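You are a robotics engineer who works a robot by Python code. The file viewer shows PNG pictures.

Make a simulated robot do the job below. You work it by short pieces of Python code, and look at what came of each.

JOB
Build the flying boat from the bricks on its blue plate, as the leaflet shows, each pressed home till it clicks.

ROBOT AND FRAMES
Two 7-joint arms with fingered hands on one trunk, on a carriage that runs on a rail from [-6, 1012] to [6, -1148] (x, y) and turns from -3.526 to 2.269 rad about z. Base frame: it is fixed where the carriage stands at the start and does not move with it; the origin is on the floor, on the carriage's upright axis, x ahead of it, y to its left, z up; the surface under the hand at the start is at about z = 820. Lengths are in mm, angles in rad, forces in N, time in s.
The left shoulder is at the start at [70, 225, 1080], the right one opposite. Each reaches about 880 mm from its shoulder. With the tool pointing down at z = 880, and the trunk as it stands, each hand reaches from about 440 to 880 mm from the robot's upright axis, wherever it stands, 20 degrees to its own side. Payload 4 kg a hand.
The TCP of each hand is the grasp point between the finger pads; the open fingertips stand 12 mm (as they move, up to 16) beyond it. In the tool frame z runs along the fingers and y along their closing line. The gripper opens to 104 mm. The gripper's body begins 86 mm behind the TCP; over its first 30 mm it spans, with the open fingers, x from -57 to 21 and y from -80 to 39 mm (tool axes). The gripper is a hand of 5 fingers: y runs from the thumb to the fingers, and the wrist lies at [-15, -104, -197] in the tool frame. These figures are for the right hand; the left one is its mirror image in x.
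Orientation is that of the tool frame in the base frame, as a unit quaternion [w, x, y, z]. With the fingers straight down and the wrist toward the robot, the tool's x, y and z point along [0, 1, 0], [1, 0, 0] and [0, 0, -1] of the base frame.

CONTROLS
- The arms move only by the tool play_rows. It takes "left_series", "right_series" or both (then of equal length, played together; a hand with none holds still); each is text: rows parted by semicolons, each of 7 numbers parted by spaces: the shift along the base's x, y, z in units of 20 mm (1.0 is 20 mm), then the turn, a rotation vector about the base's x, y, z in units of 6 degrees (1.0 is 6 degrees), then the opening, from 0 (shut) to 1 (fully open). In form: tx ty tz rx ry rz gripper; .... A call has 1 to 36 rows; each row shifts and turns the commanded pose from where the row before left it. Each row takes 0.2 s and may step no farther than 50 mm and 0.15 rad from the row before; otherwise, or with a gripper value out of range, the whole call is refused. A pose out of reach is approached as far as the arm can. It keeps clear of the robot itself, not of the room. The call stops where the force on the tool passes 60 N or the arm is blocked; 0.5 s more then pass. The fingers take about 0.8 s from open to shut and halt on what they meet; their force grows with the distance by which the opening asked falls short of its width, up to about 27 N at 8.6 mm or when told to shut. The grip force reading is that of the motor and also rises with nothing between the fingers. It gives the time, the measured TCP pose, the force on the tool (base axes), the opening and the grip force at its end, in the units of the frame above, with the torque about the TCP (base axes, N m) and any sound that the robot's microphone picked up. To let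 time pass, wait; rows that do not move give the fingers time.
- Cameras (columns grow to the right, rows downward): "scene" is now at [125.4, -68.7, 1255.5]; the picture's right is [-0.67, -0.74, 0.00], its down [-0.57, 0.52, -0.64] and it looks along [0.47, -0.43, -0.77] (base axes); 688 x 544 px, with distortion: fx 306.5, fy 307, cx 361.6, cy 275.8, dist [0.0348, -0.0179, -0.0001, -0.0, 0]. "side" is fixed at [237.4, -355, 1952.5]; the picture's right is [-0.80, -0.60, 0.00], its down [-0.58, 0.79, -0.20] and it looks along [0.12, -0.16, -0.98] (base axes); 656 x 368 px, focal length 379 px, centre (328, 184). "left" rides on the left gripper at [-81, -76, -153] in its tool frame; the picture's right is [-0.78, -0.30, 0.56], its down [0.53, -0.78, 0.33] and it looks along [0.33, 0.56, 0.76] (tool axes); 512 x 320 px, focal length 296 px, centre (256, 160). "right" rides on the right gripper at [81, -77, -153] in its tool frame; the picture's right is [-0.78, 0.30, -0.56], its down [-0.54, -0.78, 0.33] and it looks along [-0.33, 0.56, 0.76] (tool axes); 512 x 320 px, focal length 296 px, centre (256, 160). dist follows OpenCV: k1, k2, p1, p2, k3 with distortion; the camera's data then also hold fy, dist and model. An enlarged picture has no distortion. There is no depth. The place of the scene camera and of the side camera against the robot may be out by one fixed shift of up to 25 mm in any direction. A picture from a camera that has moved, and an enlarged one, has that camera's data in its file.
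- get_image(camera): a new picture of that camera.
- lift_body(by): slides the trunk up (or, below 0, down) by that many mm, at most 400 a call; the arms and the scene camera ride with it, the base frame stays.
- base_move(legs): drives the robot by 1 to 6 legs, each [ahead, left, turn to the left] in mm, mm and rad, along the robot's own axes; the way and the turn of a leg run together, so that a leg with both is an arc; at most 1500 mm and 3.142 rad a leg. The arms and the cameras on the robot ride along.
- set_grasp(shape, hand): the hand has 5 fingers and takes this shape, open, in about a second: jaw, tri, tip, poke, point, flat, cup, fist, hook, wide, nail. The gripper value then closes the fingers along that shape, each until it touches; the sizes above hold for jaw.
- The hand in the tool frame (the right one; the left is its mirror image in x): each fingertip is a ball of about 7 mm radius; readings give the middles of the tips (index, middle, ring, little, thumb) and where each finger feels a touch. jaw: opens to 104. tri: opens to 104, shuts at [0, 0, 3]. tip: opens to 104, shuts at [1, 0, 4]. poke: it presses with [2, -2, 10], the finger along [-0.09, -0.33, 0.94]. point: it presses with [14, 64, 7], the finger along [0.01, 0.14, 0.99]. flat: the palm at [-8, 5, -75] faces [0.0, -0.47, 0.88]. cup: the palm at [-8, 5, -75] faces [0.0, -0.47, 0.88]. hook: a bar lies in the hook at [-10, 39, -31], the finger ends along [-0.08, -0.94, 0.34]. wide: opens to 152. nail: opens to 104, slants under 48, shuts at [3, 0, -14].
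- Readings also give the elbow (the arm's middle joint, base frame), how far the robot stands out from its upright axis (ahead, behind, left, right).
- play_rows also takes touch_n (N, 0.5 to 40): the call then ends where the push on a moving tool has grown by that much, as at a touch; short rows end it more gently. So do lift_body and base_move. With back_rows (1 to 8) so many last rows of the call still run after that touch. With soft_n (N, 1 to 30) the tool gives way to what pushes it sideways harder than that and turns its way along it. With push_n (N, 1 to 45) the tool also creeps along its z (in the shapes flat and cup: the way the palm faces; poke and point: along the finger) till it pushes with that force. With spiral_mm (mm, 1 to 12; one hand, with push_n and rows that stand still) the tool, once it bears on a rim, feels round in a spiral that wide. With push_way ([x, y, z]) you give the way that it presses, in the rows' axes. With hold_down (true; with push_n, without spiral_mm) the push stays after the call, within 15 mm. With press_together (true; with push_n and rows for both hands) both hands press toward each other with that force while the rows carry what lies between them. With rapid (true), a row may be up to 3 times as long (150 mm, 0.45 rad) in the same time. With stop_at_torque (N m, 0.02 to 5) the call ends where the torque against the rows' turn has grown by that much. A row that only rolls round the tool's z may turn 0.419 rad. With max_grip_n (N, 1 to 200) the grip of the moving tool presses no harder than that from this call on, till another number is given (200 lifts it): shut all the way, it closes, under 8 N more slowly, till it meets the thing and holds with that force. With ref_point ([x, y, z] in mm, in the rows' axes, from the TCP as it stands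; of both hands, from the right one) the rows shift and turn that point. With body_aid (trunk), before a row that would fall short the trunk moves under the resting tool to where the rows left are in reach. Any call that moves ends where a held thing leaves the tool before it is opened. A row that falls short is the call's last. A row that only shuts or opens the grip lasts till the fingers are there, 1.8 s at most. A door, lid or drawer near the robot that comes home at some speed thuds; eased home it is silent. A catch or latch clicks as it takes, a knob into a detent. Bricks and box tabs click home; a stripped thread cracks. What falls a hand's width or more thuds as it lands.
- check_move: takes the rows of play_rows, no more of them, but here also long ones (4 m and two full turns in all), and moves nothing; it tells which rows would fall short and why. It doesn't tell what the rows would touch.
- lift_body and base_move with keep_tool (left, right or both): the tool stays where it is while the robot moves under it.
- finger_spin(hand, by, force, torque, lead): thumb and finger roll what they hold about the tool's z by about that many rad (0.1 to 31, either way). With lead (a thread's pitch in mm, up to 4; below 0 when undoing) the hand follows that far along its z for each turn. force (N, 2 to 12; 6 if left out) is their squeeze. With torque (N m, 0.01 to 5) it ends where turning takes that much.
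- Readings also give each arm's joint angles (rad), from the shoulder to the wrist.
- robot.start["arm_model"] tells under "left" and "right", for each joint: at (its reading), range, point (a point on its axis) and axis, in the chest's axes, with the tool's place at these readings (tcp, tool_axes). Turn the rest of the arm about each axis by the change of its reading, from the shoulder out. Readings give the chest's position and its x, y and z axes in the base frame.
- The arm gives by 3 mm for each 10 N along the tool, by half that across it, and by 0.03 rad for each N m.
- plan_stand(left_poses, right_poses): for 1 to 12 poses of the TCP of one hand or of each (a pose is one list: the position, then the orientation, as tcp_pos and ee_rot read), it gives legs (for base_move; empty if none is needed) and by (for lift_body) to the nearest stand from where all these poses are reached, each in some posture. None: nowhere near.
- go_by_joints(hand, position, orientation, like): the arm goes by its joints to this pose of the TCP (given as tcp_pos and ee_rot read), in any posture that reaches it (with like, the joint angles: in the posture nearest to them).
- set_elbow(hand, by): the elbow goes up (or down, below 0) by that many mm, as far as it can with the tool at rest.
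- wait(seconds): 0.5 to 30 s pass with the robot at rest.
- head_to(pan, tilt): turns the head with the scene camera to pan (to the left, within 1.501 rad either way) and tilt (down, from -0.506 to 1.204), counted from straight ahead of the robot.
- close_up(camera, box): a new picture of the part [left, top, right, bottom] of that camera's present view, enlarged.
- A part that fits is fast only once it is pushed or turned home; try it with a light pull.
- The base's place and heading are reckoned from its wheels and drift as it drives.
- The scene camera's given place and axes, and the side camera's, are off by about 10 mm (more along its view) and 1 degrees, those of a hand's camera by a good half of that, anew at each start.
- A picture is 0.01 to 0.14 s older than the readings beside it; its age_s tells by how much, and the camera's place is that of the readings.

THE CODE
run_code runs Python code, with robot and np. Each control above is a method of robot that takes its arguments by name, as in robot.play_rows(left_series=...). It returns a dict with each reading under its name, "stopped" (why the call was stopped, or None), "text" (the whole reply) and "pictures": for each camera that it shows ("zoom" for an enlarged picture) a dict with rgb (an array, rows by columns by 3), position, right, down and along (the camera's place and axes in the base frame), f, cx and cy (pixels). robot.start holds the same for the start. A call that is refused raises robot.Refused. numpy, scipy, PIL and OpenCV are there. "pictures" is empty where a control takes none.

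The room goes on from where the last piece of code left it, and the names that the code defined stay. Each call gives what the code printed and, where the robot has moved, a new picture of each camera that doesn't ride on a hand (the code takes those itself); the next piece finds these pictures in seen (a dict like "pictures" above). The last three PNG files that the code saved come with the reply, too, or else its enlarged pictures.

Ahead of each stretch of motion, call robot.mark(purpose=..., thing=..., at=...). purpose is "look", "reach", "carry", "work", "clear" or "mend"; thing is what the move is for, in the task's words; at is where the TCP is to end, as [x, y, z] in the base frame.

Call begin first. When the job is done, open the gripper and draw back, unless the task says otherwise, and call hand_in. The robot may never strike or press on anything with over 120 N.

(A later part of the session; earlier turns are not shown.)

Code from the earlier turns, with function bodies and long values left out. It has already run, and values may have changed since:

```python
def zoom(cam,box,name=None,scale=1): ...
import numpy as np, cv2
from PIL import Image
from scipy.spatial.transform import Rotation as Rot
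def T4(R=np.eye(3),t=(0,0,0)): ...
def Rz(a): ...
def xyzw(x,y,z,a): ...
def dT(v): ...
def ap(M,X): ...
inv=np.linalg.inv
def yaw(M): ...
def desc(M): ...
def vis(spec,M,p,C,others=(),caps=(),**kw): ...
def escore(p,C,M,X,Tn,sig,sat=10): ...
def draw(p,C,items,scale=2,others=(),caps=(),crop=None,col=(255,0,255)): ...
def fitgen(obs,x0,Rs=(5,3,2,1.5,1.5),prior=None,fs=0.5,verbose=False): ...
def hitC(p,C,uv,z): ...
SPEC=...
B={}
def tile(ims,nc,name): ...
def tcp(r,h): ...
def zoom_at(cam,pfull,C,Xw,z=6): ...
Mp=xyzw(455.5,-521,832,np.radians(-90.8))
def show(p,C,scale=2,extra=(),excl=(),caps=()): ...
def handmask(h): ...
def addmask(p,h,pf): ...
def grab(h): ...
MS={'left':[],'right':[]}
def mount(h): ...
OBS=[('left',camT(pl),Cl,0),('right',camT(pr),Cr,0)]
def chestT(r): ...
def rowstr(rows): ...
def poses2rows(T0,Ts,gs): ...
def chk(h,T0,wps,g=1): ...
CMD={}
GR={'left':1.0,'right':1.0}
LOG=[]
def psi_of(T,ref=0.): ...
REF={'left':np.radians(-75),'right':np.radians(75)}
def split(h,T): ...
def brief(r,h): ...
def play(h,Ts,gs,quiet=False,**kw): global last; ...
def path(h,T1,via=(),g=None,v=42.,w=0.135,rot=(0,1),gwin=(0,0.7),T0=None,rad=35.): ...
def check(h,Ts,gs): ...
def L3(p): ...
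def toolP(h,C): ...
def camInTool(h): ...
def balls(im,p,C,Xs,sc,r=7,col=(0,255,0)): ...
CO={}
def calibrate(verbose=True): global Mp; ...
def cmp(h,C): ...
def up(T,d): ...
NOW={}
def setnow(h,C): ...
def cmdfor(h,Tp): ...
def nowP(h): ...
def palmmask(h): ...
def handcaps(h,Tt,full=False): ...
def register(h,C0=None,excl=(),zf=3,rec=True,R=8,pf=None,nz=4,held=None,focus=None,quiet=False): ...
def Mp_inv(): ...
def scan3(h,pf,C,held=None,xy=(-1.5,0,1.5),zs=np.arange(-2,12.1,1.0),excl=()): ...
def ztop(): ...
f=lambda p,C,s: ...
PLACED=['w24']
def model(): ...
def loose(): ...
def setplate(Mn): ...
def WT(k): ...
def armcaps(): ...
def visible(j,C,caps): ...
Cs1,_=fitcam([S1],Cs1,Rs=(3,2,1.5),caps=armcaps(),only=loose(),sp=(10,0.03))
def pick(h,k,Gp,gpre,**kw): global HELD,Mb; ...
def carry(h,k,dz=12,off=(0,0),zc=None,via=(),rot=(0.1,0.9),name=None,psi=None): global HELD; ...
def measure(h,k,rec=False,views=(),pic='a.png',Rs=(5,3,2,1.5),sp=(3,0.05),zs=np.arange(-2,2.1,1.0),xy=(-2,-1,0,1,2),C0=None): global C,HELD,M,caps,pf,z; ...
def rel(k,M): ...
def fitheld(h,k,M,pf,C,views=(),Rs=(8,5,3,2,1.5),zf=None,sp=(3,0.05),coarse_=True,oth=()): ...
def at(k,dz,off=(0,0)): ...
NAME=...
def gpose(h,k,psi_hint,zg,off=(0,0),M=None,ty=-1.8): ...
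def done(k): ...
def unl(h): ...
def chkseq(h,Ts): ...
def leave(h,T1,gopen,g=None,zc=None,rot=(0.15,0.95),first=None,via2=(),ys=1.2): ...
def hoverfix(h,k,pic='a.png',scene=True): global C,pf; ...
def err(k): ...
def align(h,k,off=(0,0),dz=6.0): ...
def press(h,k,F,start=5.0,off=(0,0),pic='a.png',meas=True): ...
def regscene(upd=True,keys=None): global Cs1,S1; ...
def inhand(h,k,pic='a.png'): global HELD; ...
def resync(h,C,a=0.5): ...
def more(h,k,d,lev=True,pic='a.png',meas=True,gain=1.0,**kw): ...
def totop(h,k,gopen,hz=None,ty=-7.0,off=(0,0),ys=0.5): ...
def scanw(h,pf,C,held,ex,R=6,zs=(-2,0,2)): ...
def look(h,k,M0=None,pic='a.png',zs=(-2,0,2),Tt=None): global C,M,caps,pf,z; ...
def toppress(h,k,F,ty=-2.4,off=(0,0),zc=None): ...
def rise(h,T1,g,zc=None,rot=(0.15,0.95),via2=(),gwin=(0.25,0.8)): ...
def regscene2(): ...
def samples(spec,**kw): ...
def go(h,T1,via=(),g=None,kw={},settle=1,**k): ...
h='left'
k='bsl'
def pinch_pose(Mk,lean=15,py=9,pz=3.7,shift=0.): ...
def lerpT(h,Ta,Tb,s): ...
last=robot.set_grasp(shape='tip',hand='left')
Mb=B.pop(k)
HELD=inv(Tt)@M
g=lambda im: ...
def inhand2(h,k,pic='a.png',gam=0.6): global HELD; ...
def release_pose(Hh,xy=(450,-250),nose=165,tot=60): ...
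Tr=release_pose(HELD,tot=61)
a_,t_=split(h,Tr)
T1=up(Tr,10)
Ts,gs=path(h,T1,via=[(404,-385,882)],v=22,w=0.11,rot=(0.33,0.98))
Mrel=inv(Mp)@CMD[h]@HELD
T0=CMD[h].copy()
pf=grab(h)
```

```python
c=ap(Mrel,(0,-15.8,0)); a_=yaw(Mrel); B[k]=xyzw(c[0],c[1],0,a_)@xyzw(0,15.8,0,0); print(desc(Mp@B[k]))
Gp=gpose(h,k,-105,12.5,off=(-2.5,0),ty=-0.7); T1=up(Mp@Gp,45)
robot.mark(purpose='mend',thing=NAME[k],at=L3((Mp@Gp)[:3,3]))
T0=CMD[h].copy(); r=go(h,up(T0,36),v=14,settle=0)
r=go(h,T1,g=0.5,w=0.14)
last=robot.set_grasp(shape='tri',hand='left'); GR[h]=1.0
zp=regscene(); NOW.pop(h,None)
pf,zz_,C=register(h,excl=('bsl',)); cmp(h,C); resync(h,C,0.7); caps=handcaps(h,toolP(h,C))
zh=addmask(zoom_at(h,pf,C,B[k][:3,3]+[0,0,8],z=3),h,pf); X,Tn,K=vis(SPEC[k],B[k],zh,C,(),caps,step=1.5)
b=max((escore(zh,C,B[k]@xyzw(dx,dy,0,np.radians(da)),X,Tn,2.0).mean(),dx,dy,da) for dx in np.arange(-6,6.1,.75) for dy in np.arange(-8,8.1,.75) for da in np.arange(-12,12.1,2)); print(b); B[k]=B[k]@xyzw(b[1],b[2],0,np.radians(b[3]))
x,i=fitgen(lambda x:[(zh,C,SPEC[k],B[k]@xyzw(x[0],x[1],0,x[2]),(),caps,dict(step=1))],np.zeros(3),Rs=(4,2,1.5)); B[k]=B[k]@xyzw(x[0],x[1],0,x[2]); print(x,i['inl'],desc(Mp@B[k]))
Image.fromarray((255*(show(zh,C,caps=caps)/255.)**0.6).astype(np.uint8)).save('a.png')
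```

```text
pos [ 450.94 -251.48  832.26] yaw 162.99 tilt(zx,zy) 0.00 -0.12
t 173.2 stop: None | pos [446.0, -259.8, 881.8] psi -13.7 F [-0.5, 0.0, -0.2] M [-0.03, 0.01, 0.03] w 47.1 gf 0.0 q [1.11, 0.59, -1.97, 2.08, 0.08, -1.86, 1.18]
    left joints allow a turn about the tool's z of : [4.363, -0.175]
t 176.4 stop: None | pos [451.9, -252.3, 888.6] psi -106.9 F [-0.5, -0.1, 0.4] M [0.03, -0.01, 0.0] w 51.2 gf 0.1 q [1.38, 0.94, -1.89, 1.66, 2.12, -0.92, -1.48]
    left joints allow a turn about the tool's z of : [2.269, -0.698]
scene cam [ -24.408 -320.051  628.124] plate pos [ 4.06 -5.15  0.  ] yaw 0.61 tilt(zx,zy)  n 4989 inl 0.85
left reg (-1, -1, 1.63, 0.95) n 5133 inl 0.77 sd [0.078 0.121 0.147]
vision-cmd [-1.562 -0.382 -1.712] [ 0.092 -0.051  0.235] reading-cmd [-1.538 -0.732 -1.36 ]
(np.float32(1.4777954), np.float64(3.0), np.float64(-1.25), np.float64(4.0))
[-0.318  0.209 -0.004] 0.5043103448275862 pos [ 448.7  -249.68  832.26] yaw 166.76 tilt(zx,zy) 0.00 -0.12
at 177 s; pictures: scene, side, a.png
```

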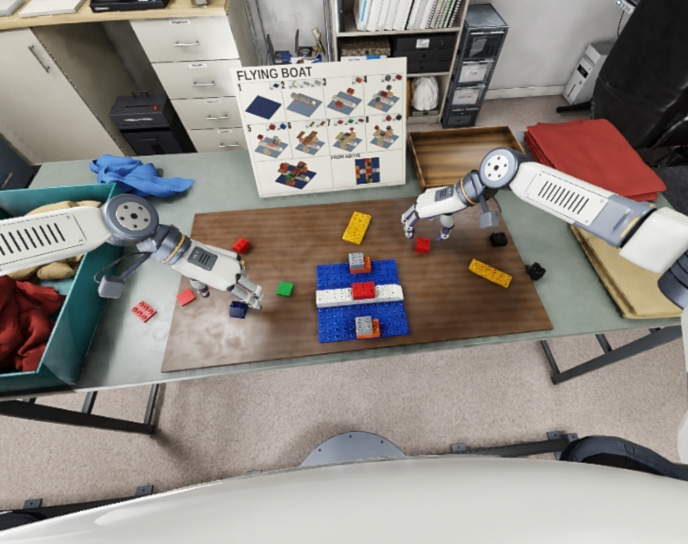

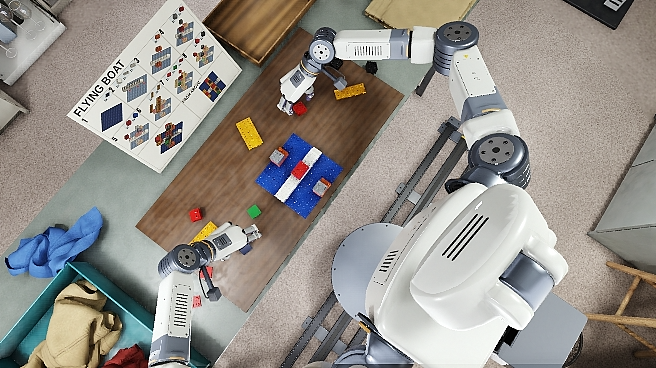

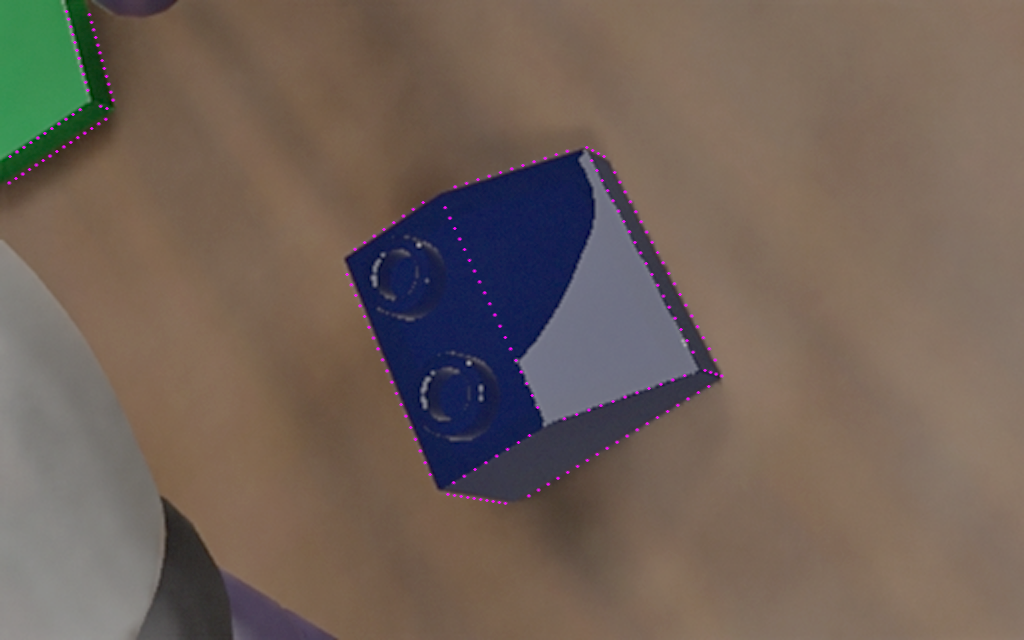

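```python
def pick2(h,k,Gp,gpre,F,dz=2.5,gclose=None,pic=None):
    global HELD,Mb,pf,C
    r=go(h,cmdfor(h,up(Gp,dz)),g=gpre,gwin=(0,0.6),v=16)
    C0=nowP(h)@camInTool(h); pf=grab(h); C0,b=scan3(h,pf,C0,None,xy=(-2,-1,0,1,2),zs=np.arange(-2,2.1,1))
    pf,zz_,C=register(h,C0=C0,R=0,rec=False,pf=pf); caps=handcaps(h,toolP(h,C))
    z=addmask(zoom_at(h,pf,C,B[k][:3,3]+[0,0,8],z=3),h,pf); Bk=B[k].copy()
    x,i=fitgen(lambda x:[(z,C,SPEC[k],Bk@xyzw(x[0],x[1],0,x[2]),(),caps,dict(step=1))],np.zeros(3),Rs=(4,2,1.5))
    B[k]=Bk@xyzw(x[0],x[1],0,x[2]); Gp=B[k]@inv(Bk)@Gp; setnow(h,C)
    print('refit',x[:2],'inl %.2f'%i['inl'],'tool - wanted',toolP(h,C)[:3,3]-Gp[:3,3])
    T1=cmdfor(h,Gp); r=play(h,[T1,T1,T1,T1],[gpre,gpre-0.04,gpre-0.09,0.0],max_grip_n=F); print(np.array(r[h+'_fingertips'])[[0,1,4]].tolist())
    HELD=inv(Gp)@B[k]; Mb=B.pop(k); inhand(h,k,pic=pic); print('tips in part',ap(inv(HELD),np.array(last[h+'_fingertips'])[[0,1,4]]).round(1).tolist()); return r
Gp=gpose(h,k,-105,12.5,off=(-2.5,0),ty=-0.7)
r=pick2(h,k,Gp,0.44,10)
r=go(h,up(CMD[h],12),v=6); inhand(h,k); print('tips in part',ap(inv(HELD),np.array(last[h+'_fingertips'])[[0,1,4]]).round(1).tolist())
im=np.array(Image.open('a.png')); Image.fromarray((255*(im/255.)**0.6).astype(np.uint8)).save('a.png')
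```

```text
t 178.8 stop: None | pos [450.4, -250.4, 847.2] psi -103.3 F [0.0, 0.4, -0.4] M [-0.01, 0.03, 0.03] w 44.2 gf 0.1 q [1.29, 0.92, -1.91, 1.6, 2.13, -0.83, -1.51]
    left joints allow a turn about the tool's z of : [2.269, -0.524]
left reg None n 4771 inl 0.78 sd [0.057 0.075 0.082]
refit [ 0.029 -0.018] inl 0.59 tool - wanted [ 0.247 -0.717  2.514]
t 180.7 stop: None | pos [452.2, -248.8, 845.5] psi -103.9 F [-0.2, -0.4, 0.3] M [0.04, 0.0, 0.01] w 31.5 gf 9.8 q [1.29, 0.91, -1.9, 1.59, 2.13, -0.84, -1.52]
    left_mean force : [-0.01, 0.17, -0.08]
    left_touch : [[-7.3, 18.0, 3.9], [9.1, 17.0, 3.2], None, None, [-0.8, -13.9, 2.1]]
    right_mean force : [0.08, -0.01, 0.08]
    left joints allow a turn about the tool's z of : [2.269, -0.524]
[[-8.8, 22.3, 3.0], [8.7, 22.7, 3.1], [-0.8, -19.8, 2.5]]
held fit n 222 inl 0.81 med 0.17 sd [0.136 0.147 0.219] [0.29  0.385 0.175]
  moved in hand pos [-0.15  1.03 -2.16] yaw -0.60 tilt(zx,zy) -0.13 -0.05 | tool in brick [-2.297 -1.738 14.667]
tips in part [[6.3, 20.7, 11.6], [-11.2, 20.9, 11.6], [-1.3, -21.5, 12.2]]
t 181.7 stop: None | pos [452.4, -251.0, 858.2] psi -103.9 F [0.7, -0.4, 0.0] M [-0.02, 0.02, -0.02] w 31.0 gf 10.2 q [1.31, 0.92, -1.9, 1.62, 2.12, -0.85, -1.5]
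    left_touch : [[-7.9, 16.7, 3.8], [9.4, 16.2, 2.3], None, None, [0.1, -14.3, 2.5]]
    left joints allow a turn about the tool's z of : [2.269, -0.524]
held fit n 217 inl 0.81 med 0.17 sd [0.132 0.161 0.22 ] [0.314 0.432 0.177]
  moved in hand pos [-0.59  0.47 -0.16] yaw -0.27 tilt(zx,zy) 2.06 0.98 | tool in brick [-2.232 -2.47  14.713]
tips in part [[6.0, 19.8, 11.1], [-11.2, 20.1, 11.7], [-1.0, -22.2, 11.9]]
at 182 s; pictures: scene, side, a.png
```

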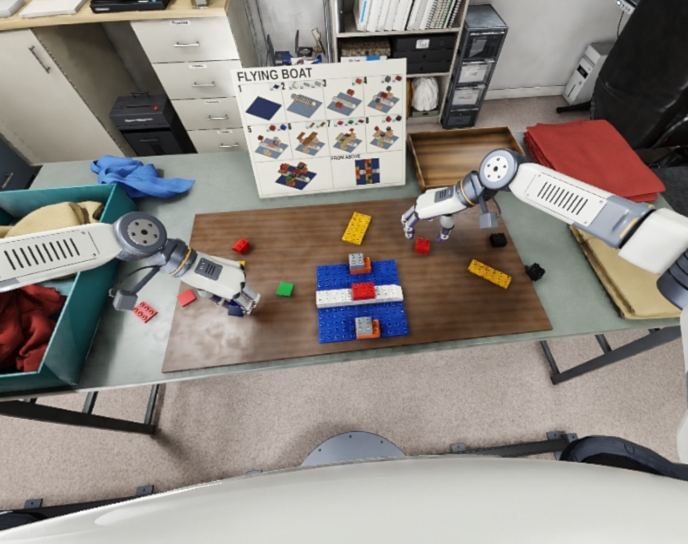

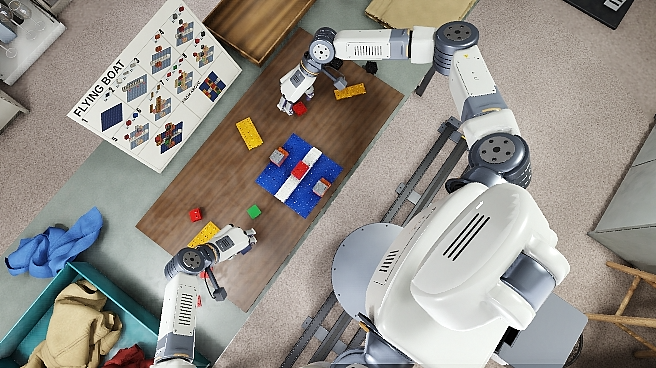

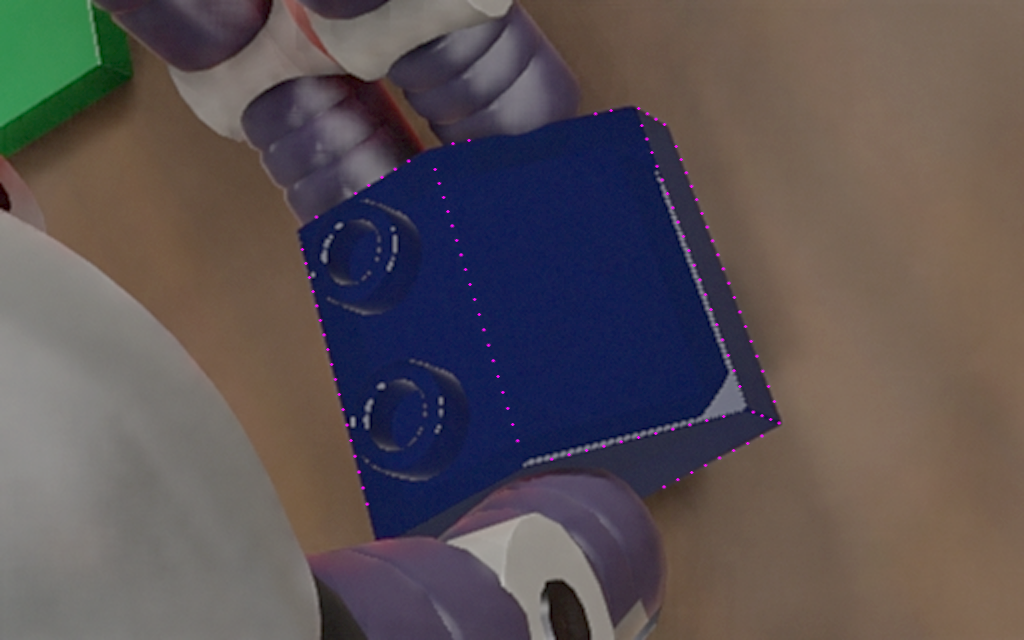

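```python
def carry(h,k,dz=10,off=(0,0),zc=None,via=None,rot=(0.1,0.9),psi=None,v=30,w=0.12):
    global HELD
    Tp=WT(k)@inv(HELD)
    if psi is not None and SPEC[k][2]!='slope':
        js=range(4) if SPEC[k][0]==SPEC[k][1] else (0,2)
        j=min(js,key=lambda j:abs(psi_of(Mp@WT(k)@inv(HELD@xyzw(0,0,0,j*np.pi/2)),np.radians(psi))-np.radians(psi))); HELD=HELD@xyzw(0,0,0,j*np.pi/2); Tp=WT(k)@inv(HELD)
    robot.mark(purpose='carry',thing=NAME[k],at=L3((Mp@Tp)[:3,3]))
    Tp=Tp.copy(); Tp[:3,3]+=[off[0],off[1],dz]; T1=Mp@Tp; p0=CMD[h][:3,3]; zc=zc or max(ztop()+18+12,T1[2,3]+20)
    print('psi %.0f -> %.0f'%(np.degrees(psi_of(CMD[h],REF[h])),np.degrees(psi_of(T1,REF[h]))))
    via=[[p0[0],p0[1],zc]] if via is None else list(via); NOW.pop(h,None)
    r=go(h,T1,via=via+[[T1[0,3],T1[1,3],zc]],rot=rot,rad=22,v=v,w=w); print(np.array(r[h+'_fingertips'])[[0,1,4]].tolist()); return r
def gam(f='a.png',g=0.6):
    im=np.array(Image.open(f)); Image.fromarray((255*(im/255.)**g).astype(np.uint8)).save(f)
r=carry(h,k,dz=10,off=(5,0),zc=906,via=[(452,-300,868),(452,-420,906)],rot=(0.03,0.8),v=26)
M=measure(h,k,rec=True,xy=(-3,-2,-1,0,1,2,3)); calibrate(False); cmp(h,C); resync(h,C); gam()
print('tips in part',ap(inv(HELD),np.array(last[h+'_fingertips'])[[0,1,4]]).round(1).tolist())
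```

```text
psi -104 -> 1
t 186.4 stop: None | pos [449.3, -567.3, 887.3] psi 0.5 F [1.3, 2.0, 10.3] M [-0.07, -0.12, -0.05] w 26.2 gf 10.4 q [0.98, 0.08, -1.61, 1.74, 0.3, -1.61, 1.66]
    left_touch : [[-5.3, 14.8, 9.4], [7.8, 19.3, 4.2], None, None, [3.4, -14.1, 1.2]]
    left joints allow a turn about the tool's z of : [1.396, -1.571]
[[-8.2, 14.1, 1.9], [9.0, 22.4, 3.8], [3.0, -18.4, 2.3]]
scan [ 0.76 -3.    2.    2.  ] left reg None n 2993 inl 0.36 sd [0.413 0.29  0.111]
held fit n 210 inl 0.63 med 0.21 sd [0.196 0.236 0.371] [0.622 0.44  0.299]
  vs target pos [ 3.08 -1.08 12.36] yaw 2.47 tilt(zx,zy) 5.19 -0.72 | moved in hand pos [ 1.28 -3.11  1.92] yaw 2.71 tilt(zx,zy) 3.66 0.16
vision-cmd [1.934 2.7   0.795] [ 1.466 -0.852 -0.307] reading-cmd [-0.359  0.669  5.586]
tips in part [[4.5, 14.7, 11.7], [-12.2, 23.5, 8.3], [-7.6, -17.5, 9.6]]
at 186 s; pictures: scene, side, a.png
```

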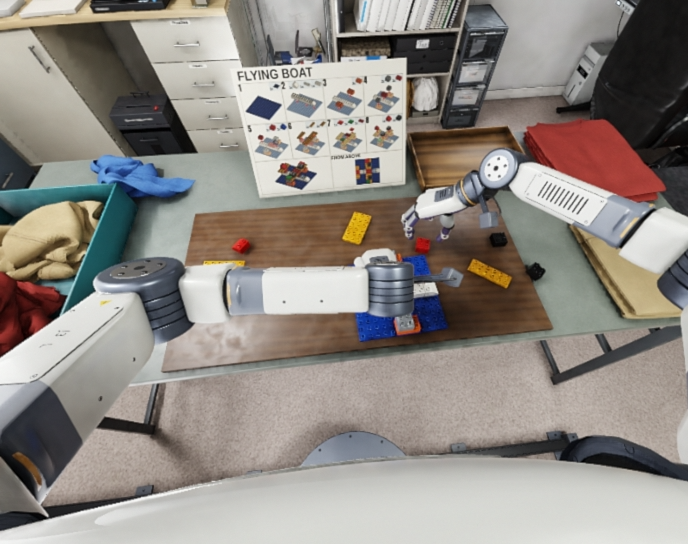

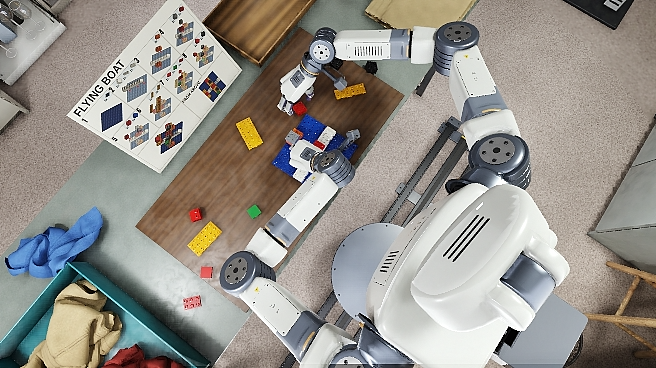

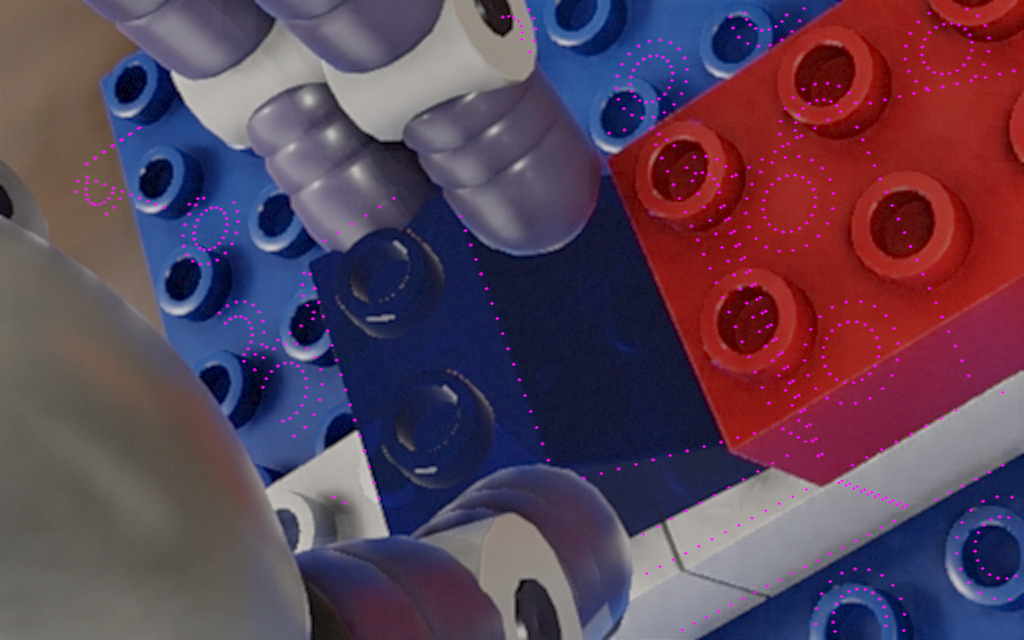

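```python
OBS.pop(); MS[h].pop(); CO.pop(len(OBS),None); calibrate(False)
print(LOG[-1]['text'])
S1=robot.get_image(camera='scene')['pictures']['scene']
zq=zoom('scene',[335,235,475,350],'a.png',1.7)
pfl=grab('left'); pfr=grab('right'); tile([draw(pfl,np.eye(4),[]),draw(pfr,np.eye(4),[])],1,'b.png')
zd=zoom('side',[255,95,375,200],'c.png',2)
```

```text
time: 186.4
left_tcp_pos: [449.3, -567.3, 887.3]
left_ee_rot: [0.021, 0.704, 0.71, -0.005]
left_force: [1.3, 2.0, 10.3]
left_torque: [-0.07, -0.12, -0.05]
left_width: 26.2
left_finger_force: 10.4
left_shape: tri
left_fingertips: [[-8.2, 14.1, 1.9], [9.0, 22.4, 3.8], [24.6, -3.5, -64.8], [38.0, -6.1, -70.3], [3.0, -18.4, 2.3]]
left_touch: [[-5.3, 14.8, 9.4], [7.8, 19.3, 4.2], -, -, [3.4, -14.1, 1.2]]
left_joint angles: [0.976, 0.084, -1.614, 1.738, 0.302, -1.609, 1.662]
left_elbow: [351.3, -226.9, 1087.7]
right_tcp_pos: [576.0, -686.8, 885.0]
right_ee_rot: [0.0, 0.163, 0.987, 0.003]
right_force: [0.2, 1.1, -0.4]
right_torque: [0.0, 0.0, 0.0]
right_width: 51.8
right_finger_force: 0.2
right_shape: tri
right_fingertips: [[9.2, 32.8, 4.0], [-9.2, 32.6, 4.6], [-25.0, -7.1, -55.2], [-35.7, -8.3, -62.5], [0.1, -34.0, 3.0]]
right_joint angles: [0.979, 0.857, -1.253, 1.393, 1.754, -0.922, -0.958]
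right_elbow: [277.6, -929.3, 1150.4]
left joints allow a turn about the tool's z of: [1.396, -1.571]
trunk travel left (down, up): [-775.0, 165.0]
robot x, y, heading: [2.5, -455.5, 0.007]
stands out: [637.0, 228.0, 1693.0, 907.0]
chest position: [1.6, -460.9, 1279.3]
chest axes: [[1.0, 0.0064, 0.0009], [-0.0064, 1.0, -0.0005], [-0.0009, 0.0004, 1.0]]
head pan, tilt: [-0.122, 1.019]
at 186 s; pictures: a.png, b.png, c.png
```

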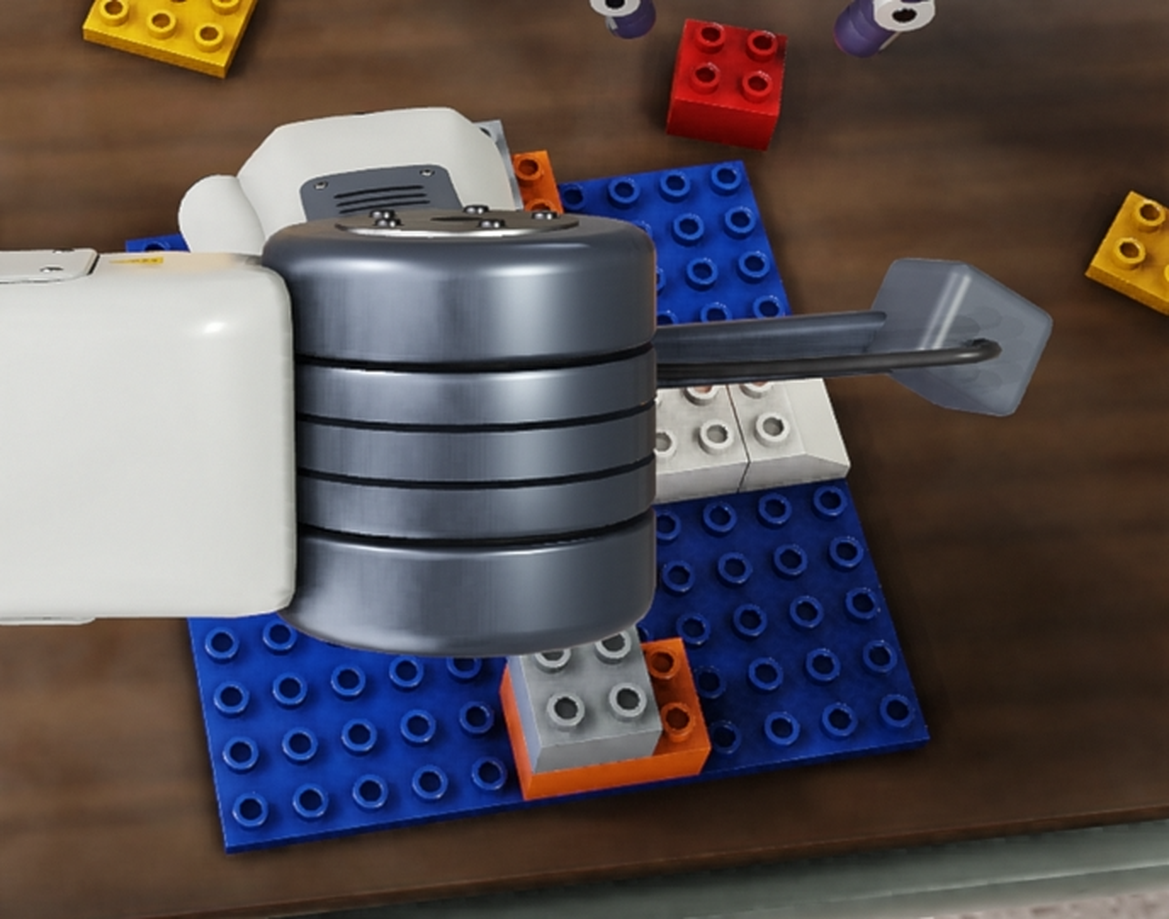

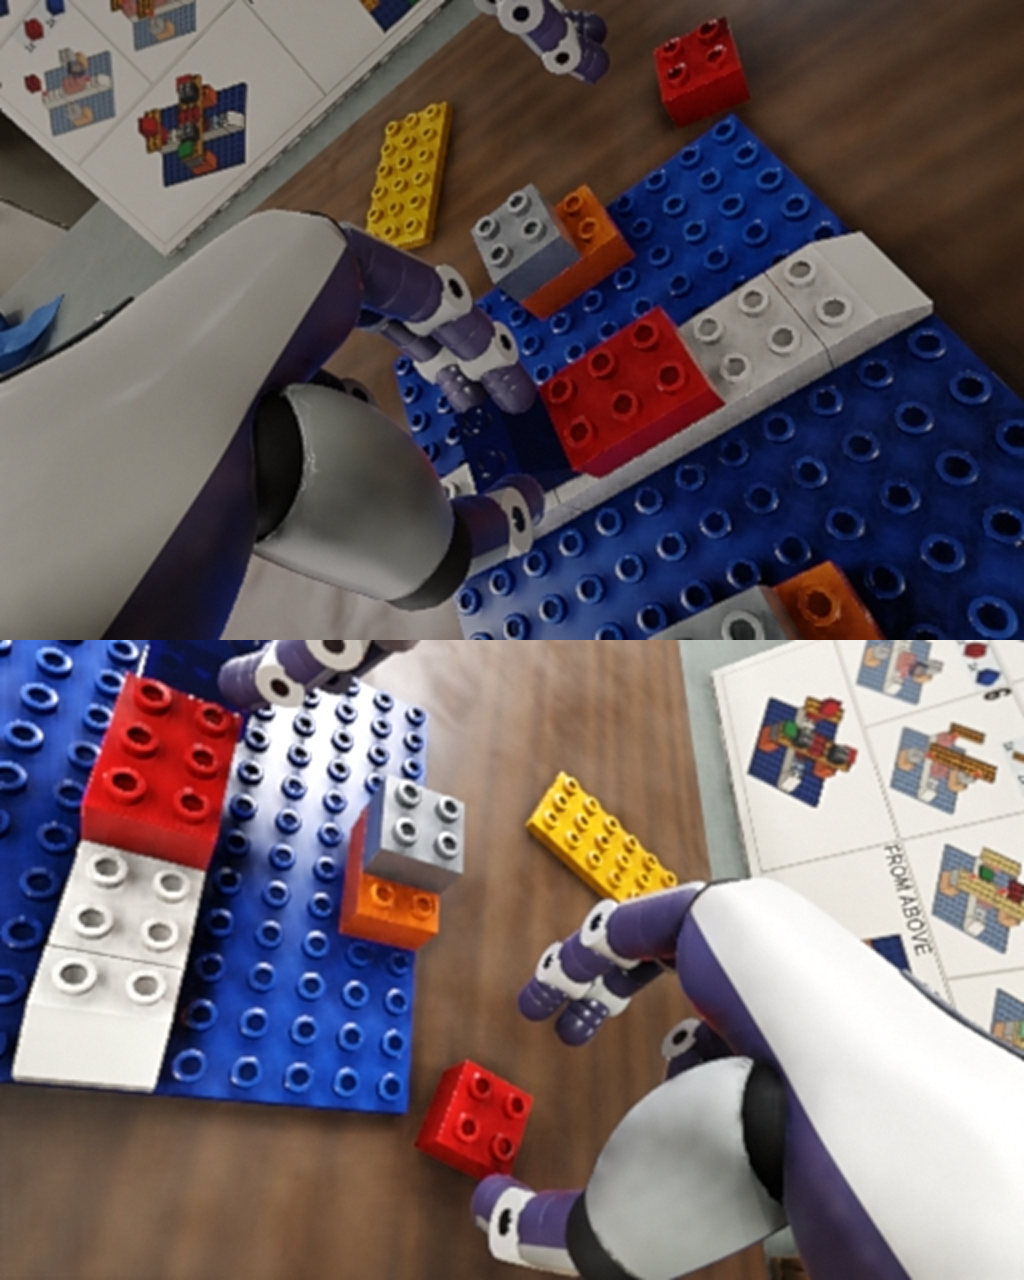

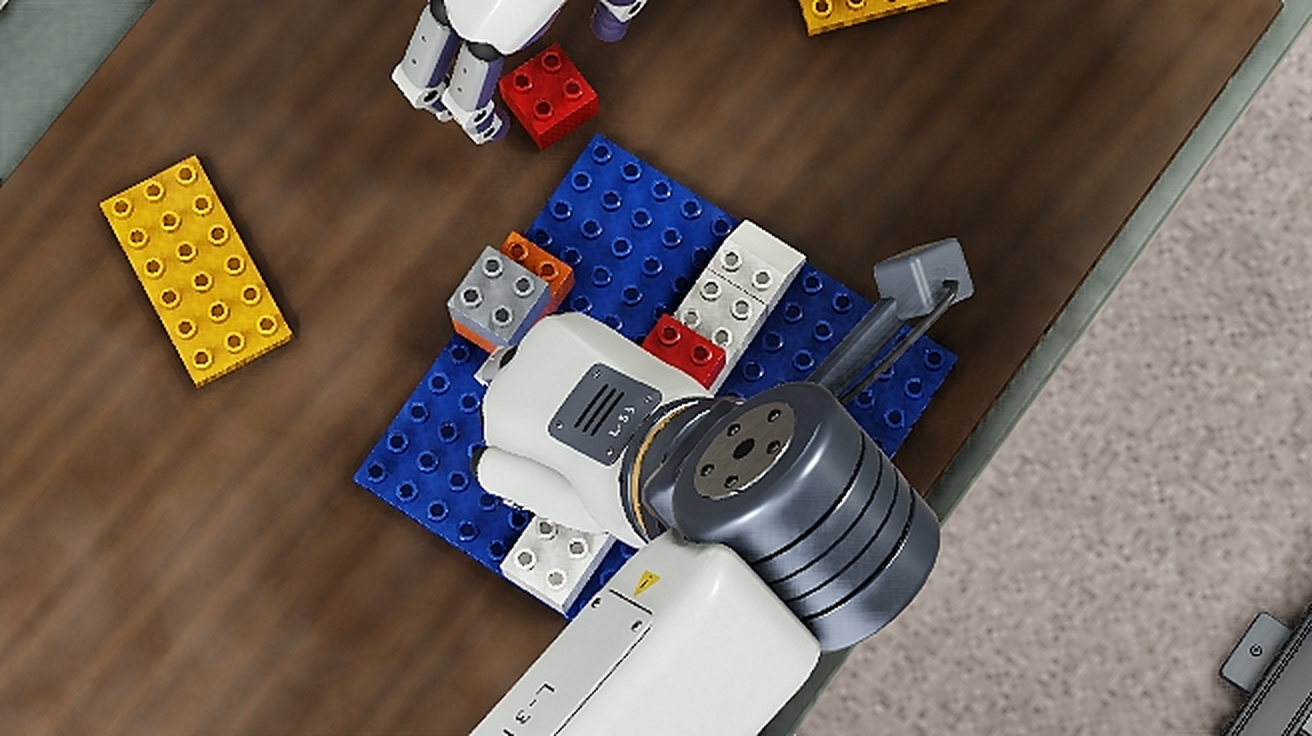

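```python
X=hitC(zq,Cs1,np.array([(250,807),(897,709),(727,176)])/1.7,10.4); d=X[1]-X[0]; c=(X[0]+X[2])/2; setplate(xyzw(c[0],c[1],0,np.arctan2(d[1],d[0]))); print(desc(B['pl']))
zp=regscene()
h='left';k='bsl'
C0=inv(Mp)@tcp(last,h)@camInTool(h); pf=grab(h); ex=tuple(loose()); Hc=inv(camInTool(h))@HELD
C0,b=scanw(h,pf,C0,(k,Hc),ex); print(b); pf,zz_,C=register(h,C0=C0,held=(k,Hc),R=0,rec=False,pf=pf,excl=ex); Tt=toolP(h,C); print('tool in plate',desc(inv(B['pl'])@Tt), 'base',(Mp@Tt)[:3,3])
pr_,zz_,Cr_=register('right',R=8,rec=False)
zr_=addmask(zoom('right',[50,0,190,87]),'right',pr_); zl_=addmask(zoom_at(h,pf,C,ap(B['pl'],(-32,0,40)),z=4),h,pf)
oth=[(SPEC[j],B[j]) for j in PLACED]; caps=handcaps(h,Tt)
M0=B['pl']@xyzw(-32,0,25.4+4,0)
X,Tn,K=vis(SPEC[k],M0,zl_,C,oth,caps,step=1.5)
b=max((escore(zl_,C,M0@dT([dx,dy,dz,0,np.radians(pt),np.radians(da)]),X,Tn,2.0).mean(),dx,dy,dz,pt,da) for dx in(-3,-1.5,0,1) for dy in(-3,-1.5,0,1.5,3) for dz in(-1,0.5,2,4) for pt in(-5,0,5,10) for da in(-4,0,4)); print(b)
M0=M0@dT([b[1],b[2],b[3],0,np.radians(b[4]),np.radians(b[5])])
x,i=fitgen(lambda x:[(zl_,C,SPEC[k],M0@dT(x),oth,caps,dict(step=0.8)),(zr_,Cr_,SPEC[k],M0@dT(x),oth,caps,dict(step=0.8))],np.zeros(6),Rs=(6,4,2,1.5),prior=lambda x:np.r_[x[:3]/1.5,x[3:]/0.05]); M=M0@dT(x); print(i['inl'],'slope in plate',desc(inv(B['pl'])@M))
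HELD=inv(Tt)@M; print('tips in part',ap(inv(HELD),np.array(last[h+'_fingertips'])[[0,1,4]]).round(1).tolist())
tile([g(draw(zl_,C,[(SPEC[k],M)]+oth,caps=caps)),g(draw(zr_,Cr_,[(SPEC[k],M)]+oth,caps=caps))],1,'a.png')
```

```text
pos [84.18 -4.28  0.  ] yaw 3.86 tilt(zx,zy) 0.00 0.00
scene cam [ -24.573 -320.435  630.081] plate pos [84.31 -4.67  0.  ] yaw 3.92 tilt(zx,zy)  n 3815 inl 0.85
[ 1.57  0.8   0.7  -1.  ]
left reg None n 3769 inl 0.73 sd [0.095 0.079 0.041]
tool in plate pos [-29.25  -0.44  54.64] yaw 177.42 tilt(zx,zy) 2.10 1.36 base [ 449.735 -568.295  886.099]
right reg (2, 4, 1.63, 0.99) n 3981 inl 0.66 sd [0.086 0.077 0.044]
(np.float32(1.0756158), -1.5, 3, 2, 10, 0)
0.7862068965517242 slope in plate pos [-32.75   2.09  33.05] yaw 0.81 tilt(zx,zy) 11.70 3.87
tips in part [[8.1, 9.6, 23.2], [-7.7, 19.3, 18.1], [-4.3, -21.8, 16.8]]
at 186 s; pictures: a.png
```

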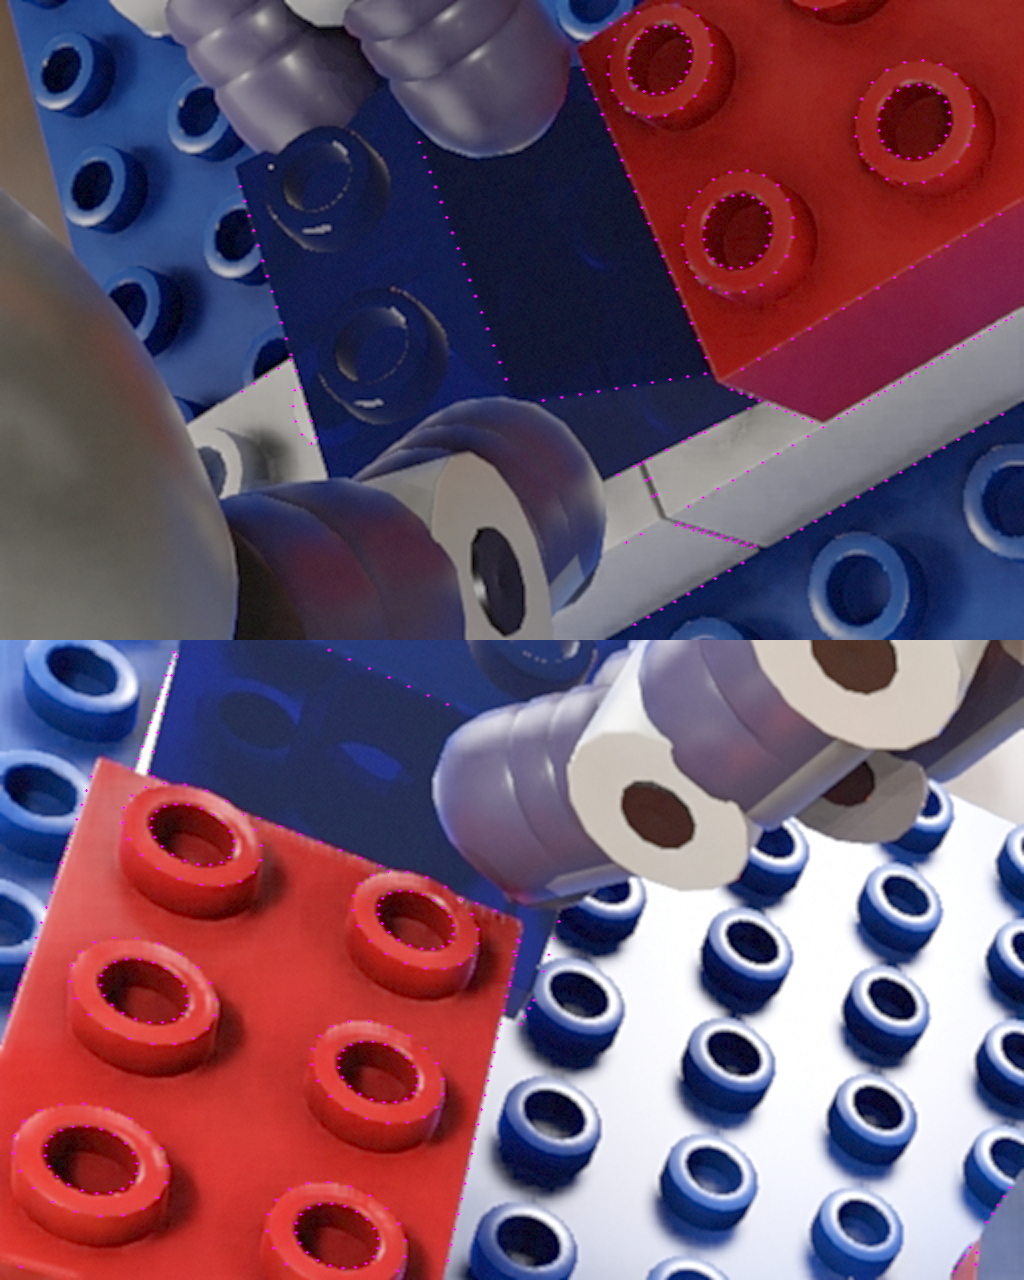

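```python
robot.mark(purpose='mend',thing=NAME[k],at=L3((Mp@Tt)[:3,3]+[0,0,25]))
T0=CMD[h].copy(); Ta=up(T0,4.0); Ta[:2,3]+=[0.3,1.0]
r=play(h,[Ta,Ta,Ta,Ta,Ta],[0,0,0.33,0.5,0.5])
r=go(h,up(Ta,26),v=10)
last=robot.set_grasp(shape='tip',hand='left'); GR[h]=1.0
NOW.pop(h,None); zp=regscene()
pf,zz_,C=register(h,excl=tuple(loose()),R=8); cmp(h,C); resync(h,C,0.8); caps=handcaps(h,toolP(h,C)); oth=[(SPEC[j],B[j]) for j in PLACED]
pr_,zz_,Cr_=register('right',R=8,rec=False)
zr_=addmask(zoom('right',[50,0,190,87]),'right',pr_); zl_=addmask(zoom_at(h,pf,C,ap(B['pl'],(-32,0,40)),z=4),h,pf)
M0=B['pl']@xyzw(-32,0,25.4+4,0); X,Tn,K=vis(SPEC[k],M0,zl_,C,oth,caps,step=1.5)
b=max((escore(zl_,C,M0@dT([dx,dy,dz,0,0,np.radians(da)]),X,Tn,2.0).mean(),dx,dy,dz,da) for dx in np.arange(-5,1.1,1) for dy in np.arange(-4,5.1,1) for dz in(-1,0.3) for da in(-8,-4,0,4,8)); print(b)
M0=M0@dT([b[1],b[2],b[3],0,0,np.radians(b[4])])
x,i=fitgen(lambda x:[(zl_,C,SPEC[k],M0@dT(x),oth,caps,dict(step=0.8)),(zr_,Cr_,SPEC[k],M0@dT(x),oth,caps,dict(step=0.8))],np.zeros(6),Rs=(6,4,2,1.5),prior=lambda x:np.r_[x[:3]/1.0,x[3:]/0.03]); M=M0@dT(x); print(i['inl'],'slope in plate',desc(inv(B['pl'])@M))
tile([g(draw(zl_,C,[(SPEC[k],M)]+oth,caps=caps)),g(draw(zr_,Cr_,[(SPEC[k],M)]+oth,caps=caps))],1,'a.png')
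```

```text
t 188.6 stop: None | pos [448.7, -566.3, 886.9] psi 0.5 F [0.6, -0.2, 0.4] M [-0.02, -0.03, 0.02] w 51.5 gf 0.0 q [0.98, 0.09, -1.61, 1.74, 0.31, -1.61, 1.66]
    left_mean force : [-0.07, 0.45, 1.06]
    right_mean force : [0.19, -0.02, 0.23]
    left joints allow a turn about the tool's z of : [1.396, -1.571]
t 189.6 stop: None | pos [450.2, -567.6, 911.6] psi 0.5 F [-0.2, 0.2, -0.6] M [-0.02, 0.0, 0.04] w 51.4 gf 0.1 q [1.0, 0.08, -1.57, 1.78, 0.34, -1.66, 1.64]
    left joints allow a turn about the tool's z of : [1.396, -1.571]
scene cam [ -21.685 -319.868  629.98 ] plate pos [84.96 -4.55  0.  ] yaw 4.06 tilt(zx,zy)  n 2150 inl 0.91
left reg (-5, 1, 1.58, 0.9) n 5359 inl 0.75 sd [0.084 0.094 0.035]
vision-cmd [-0.72  -3.086 -0.843] [-0.319  0.097  0.054] reading-cmd [-0.726 -1.881 -0.312]
right reg (1, 2, 1.66, 0.99) n 4062 inl 0.68 sd [0.087 0.069 0.044]
(np.float32(1.4797437), np.float64(-1.0), np.float64(3.0), -1, 4)
0.7108843537414966 slope in plate pos [-31.74   2.38  30.03] yaw 2.78 tilt(zx,zy) -2.00 -0.26
at 200 s; pictures: scene, side, a.png
```

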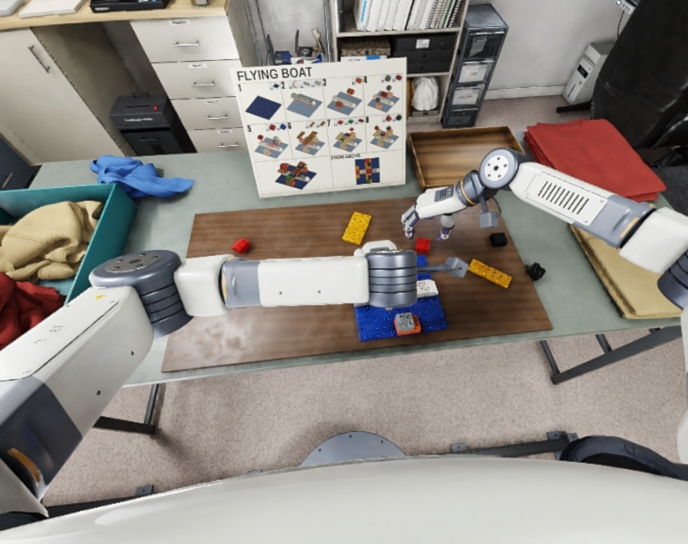

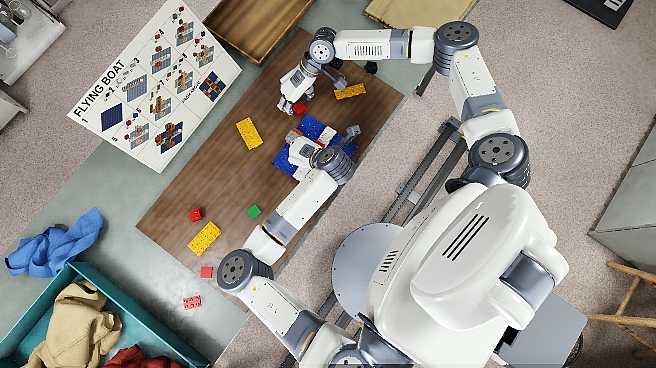

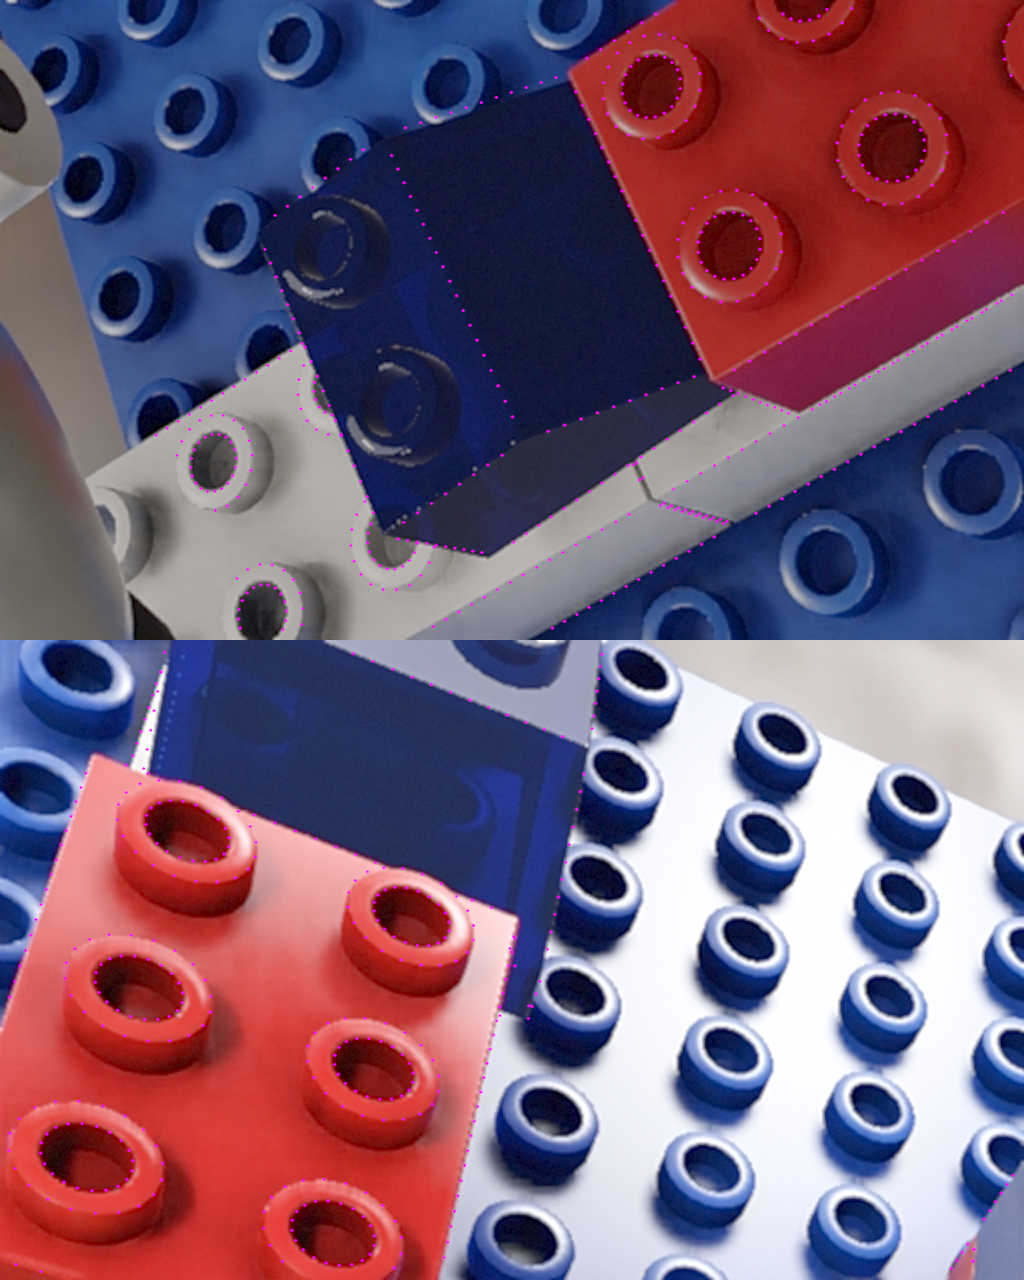

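```python
B[k]=B['pl']@xyzw(-32.4,2.3,29.6,np.radians(2.8))
Gp=gpose(h,k,5,12.0,off=(-1.0,0),ty=-0.3)
robot.mark(purpose='mend',thing=NAME[k],at=L3((Mp@Gp)[:3,3]))
T0=CMD[h].copy(); r=play(h,[T0,T0],[0.75,0.5],quiet=True)
r=go(h,cmdfor(h,up(Gp,1.0)),g=0.43,gwin=(0,0.4),v=12)
C0=nowP(h)@camInTool(h); pf=grab(h); ex=tuple(loose()); Hc=inv(C0)@B[k]; C0,b=scan3(h,pf,C0,(k,Hc),xy=(-2,-1,0,1,2),zs=np.arange(-2,2.1,1),excl=ex)
pf,zz_,C=register(h,C0=C0,R=0,rec=False,pf=pf,excl=ex,held=(k,inv(C0)@B[k])); setnow(h,C); print('tool - wanted',toolP(h,C)[:3,3]-Gp[:3,3])
T1=cmdfor(h,Gp); r=play(h,[T1,T1,T1,T1],[0.43,0.39,0.34,0.0],max_grip_n=9)
HELD=inv(Gp)@B[k]; Mb=B.pop(k)
r=go(h,cmdfor(h,up(Gp,7)@T4(t=(1.0,0,0))),v=4)
M=measure(h,k); gam(); print('in plate',desc(inv(B['pl'])@M)); print('tips in part',ap(inv(HELD),np.array(last[h+'_fingertips'])[[0,4]]).round(1).tolist())
```

```text
t 203.4 stop: None | pos [451.4, -563.0, 875.7] psi 6.2 F [-0.8, -1.5, -1.0] M [0.01, -0.01, -0.01] w 44.0 gf 0.1 q [0.96, 0.05, -1.6, 1.67, 0.33, -1.67, 1.7]
    left joints allow a turn about the tool's z of : [1.571, -1.396]
left reg None n 3432 inl 0.71 sd [0.078 0.08  0.045]
tool - wanted [-0.274 -0.075  1.921]
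t 205.5 stop: None | pos [451.9, -562.2, 873.4] psi 5.7 F [-0.3, 0.7, 0.3] M [-0.01, 0.02, 0.0] w 30.6 gf 9.0 q [0.96, 0.05, -1.61, 1.67, 0.31, -1.66, 1.7]
    left_mean force : [0.0, -0.02, 0.02]
    left_touch : [[0.4, 15.9, 2.8], None, None, None, [0.3, -16.6, 2.2]]
    right_mean force : [-0.21, -0.2, -0.08]
    left joints allow a turn about the tool's z of : [1.571, -1.396]
t 206.5 stop: None | pos [452.2, -563.2, 881.6] psi 5.7 F [-0.7, 1.1, 0.5] M [0.02, 0.05, -0.01] w 29.3 gf 8.8 q [0.96, 0.05, -1.6, 1.69, 0.32, -1.68, 1.7]
    left_touch : [[0.8, 15.7, 2.8], None, None, None, [-0.9, -16.0, 3.1]]
    left joints allow a turn about the tool's z of : [1.571, -1.396]
scan [1.51 1.   0.   0.  ] left reg None n 3581 inl 0.72 sd [0.078 0.084 0.044]
held fit n 181 inl 0.89 med 0.19 sd [0.205 0.195 0.286] [0.313 0.445 0.215]
  vs target pos [-81.31   2.61  10.57] yaw 2.37 tilt(zx,zy) -0.51 -0.45 | moved in hand pos [-0.71  0.37 -0.39] yaw -0.07 tilt(zx,zy) -0.41 -0.17
in plate pos [-33.31   2.61  35.97] yaw 2.37 tilt(zx,zy) -0.51 -0.45
tips in part [[-0.7, 19.8, 8.8], [-0.3, -22.3, 9.1]]
at 207 s; pictures: scene, side, a.png
```

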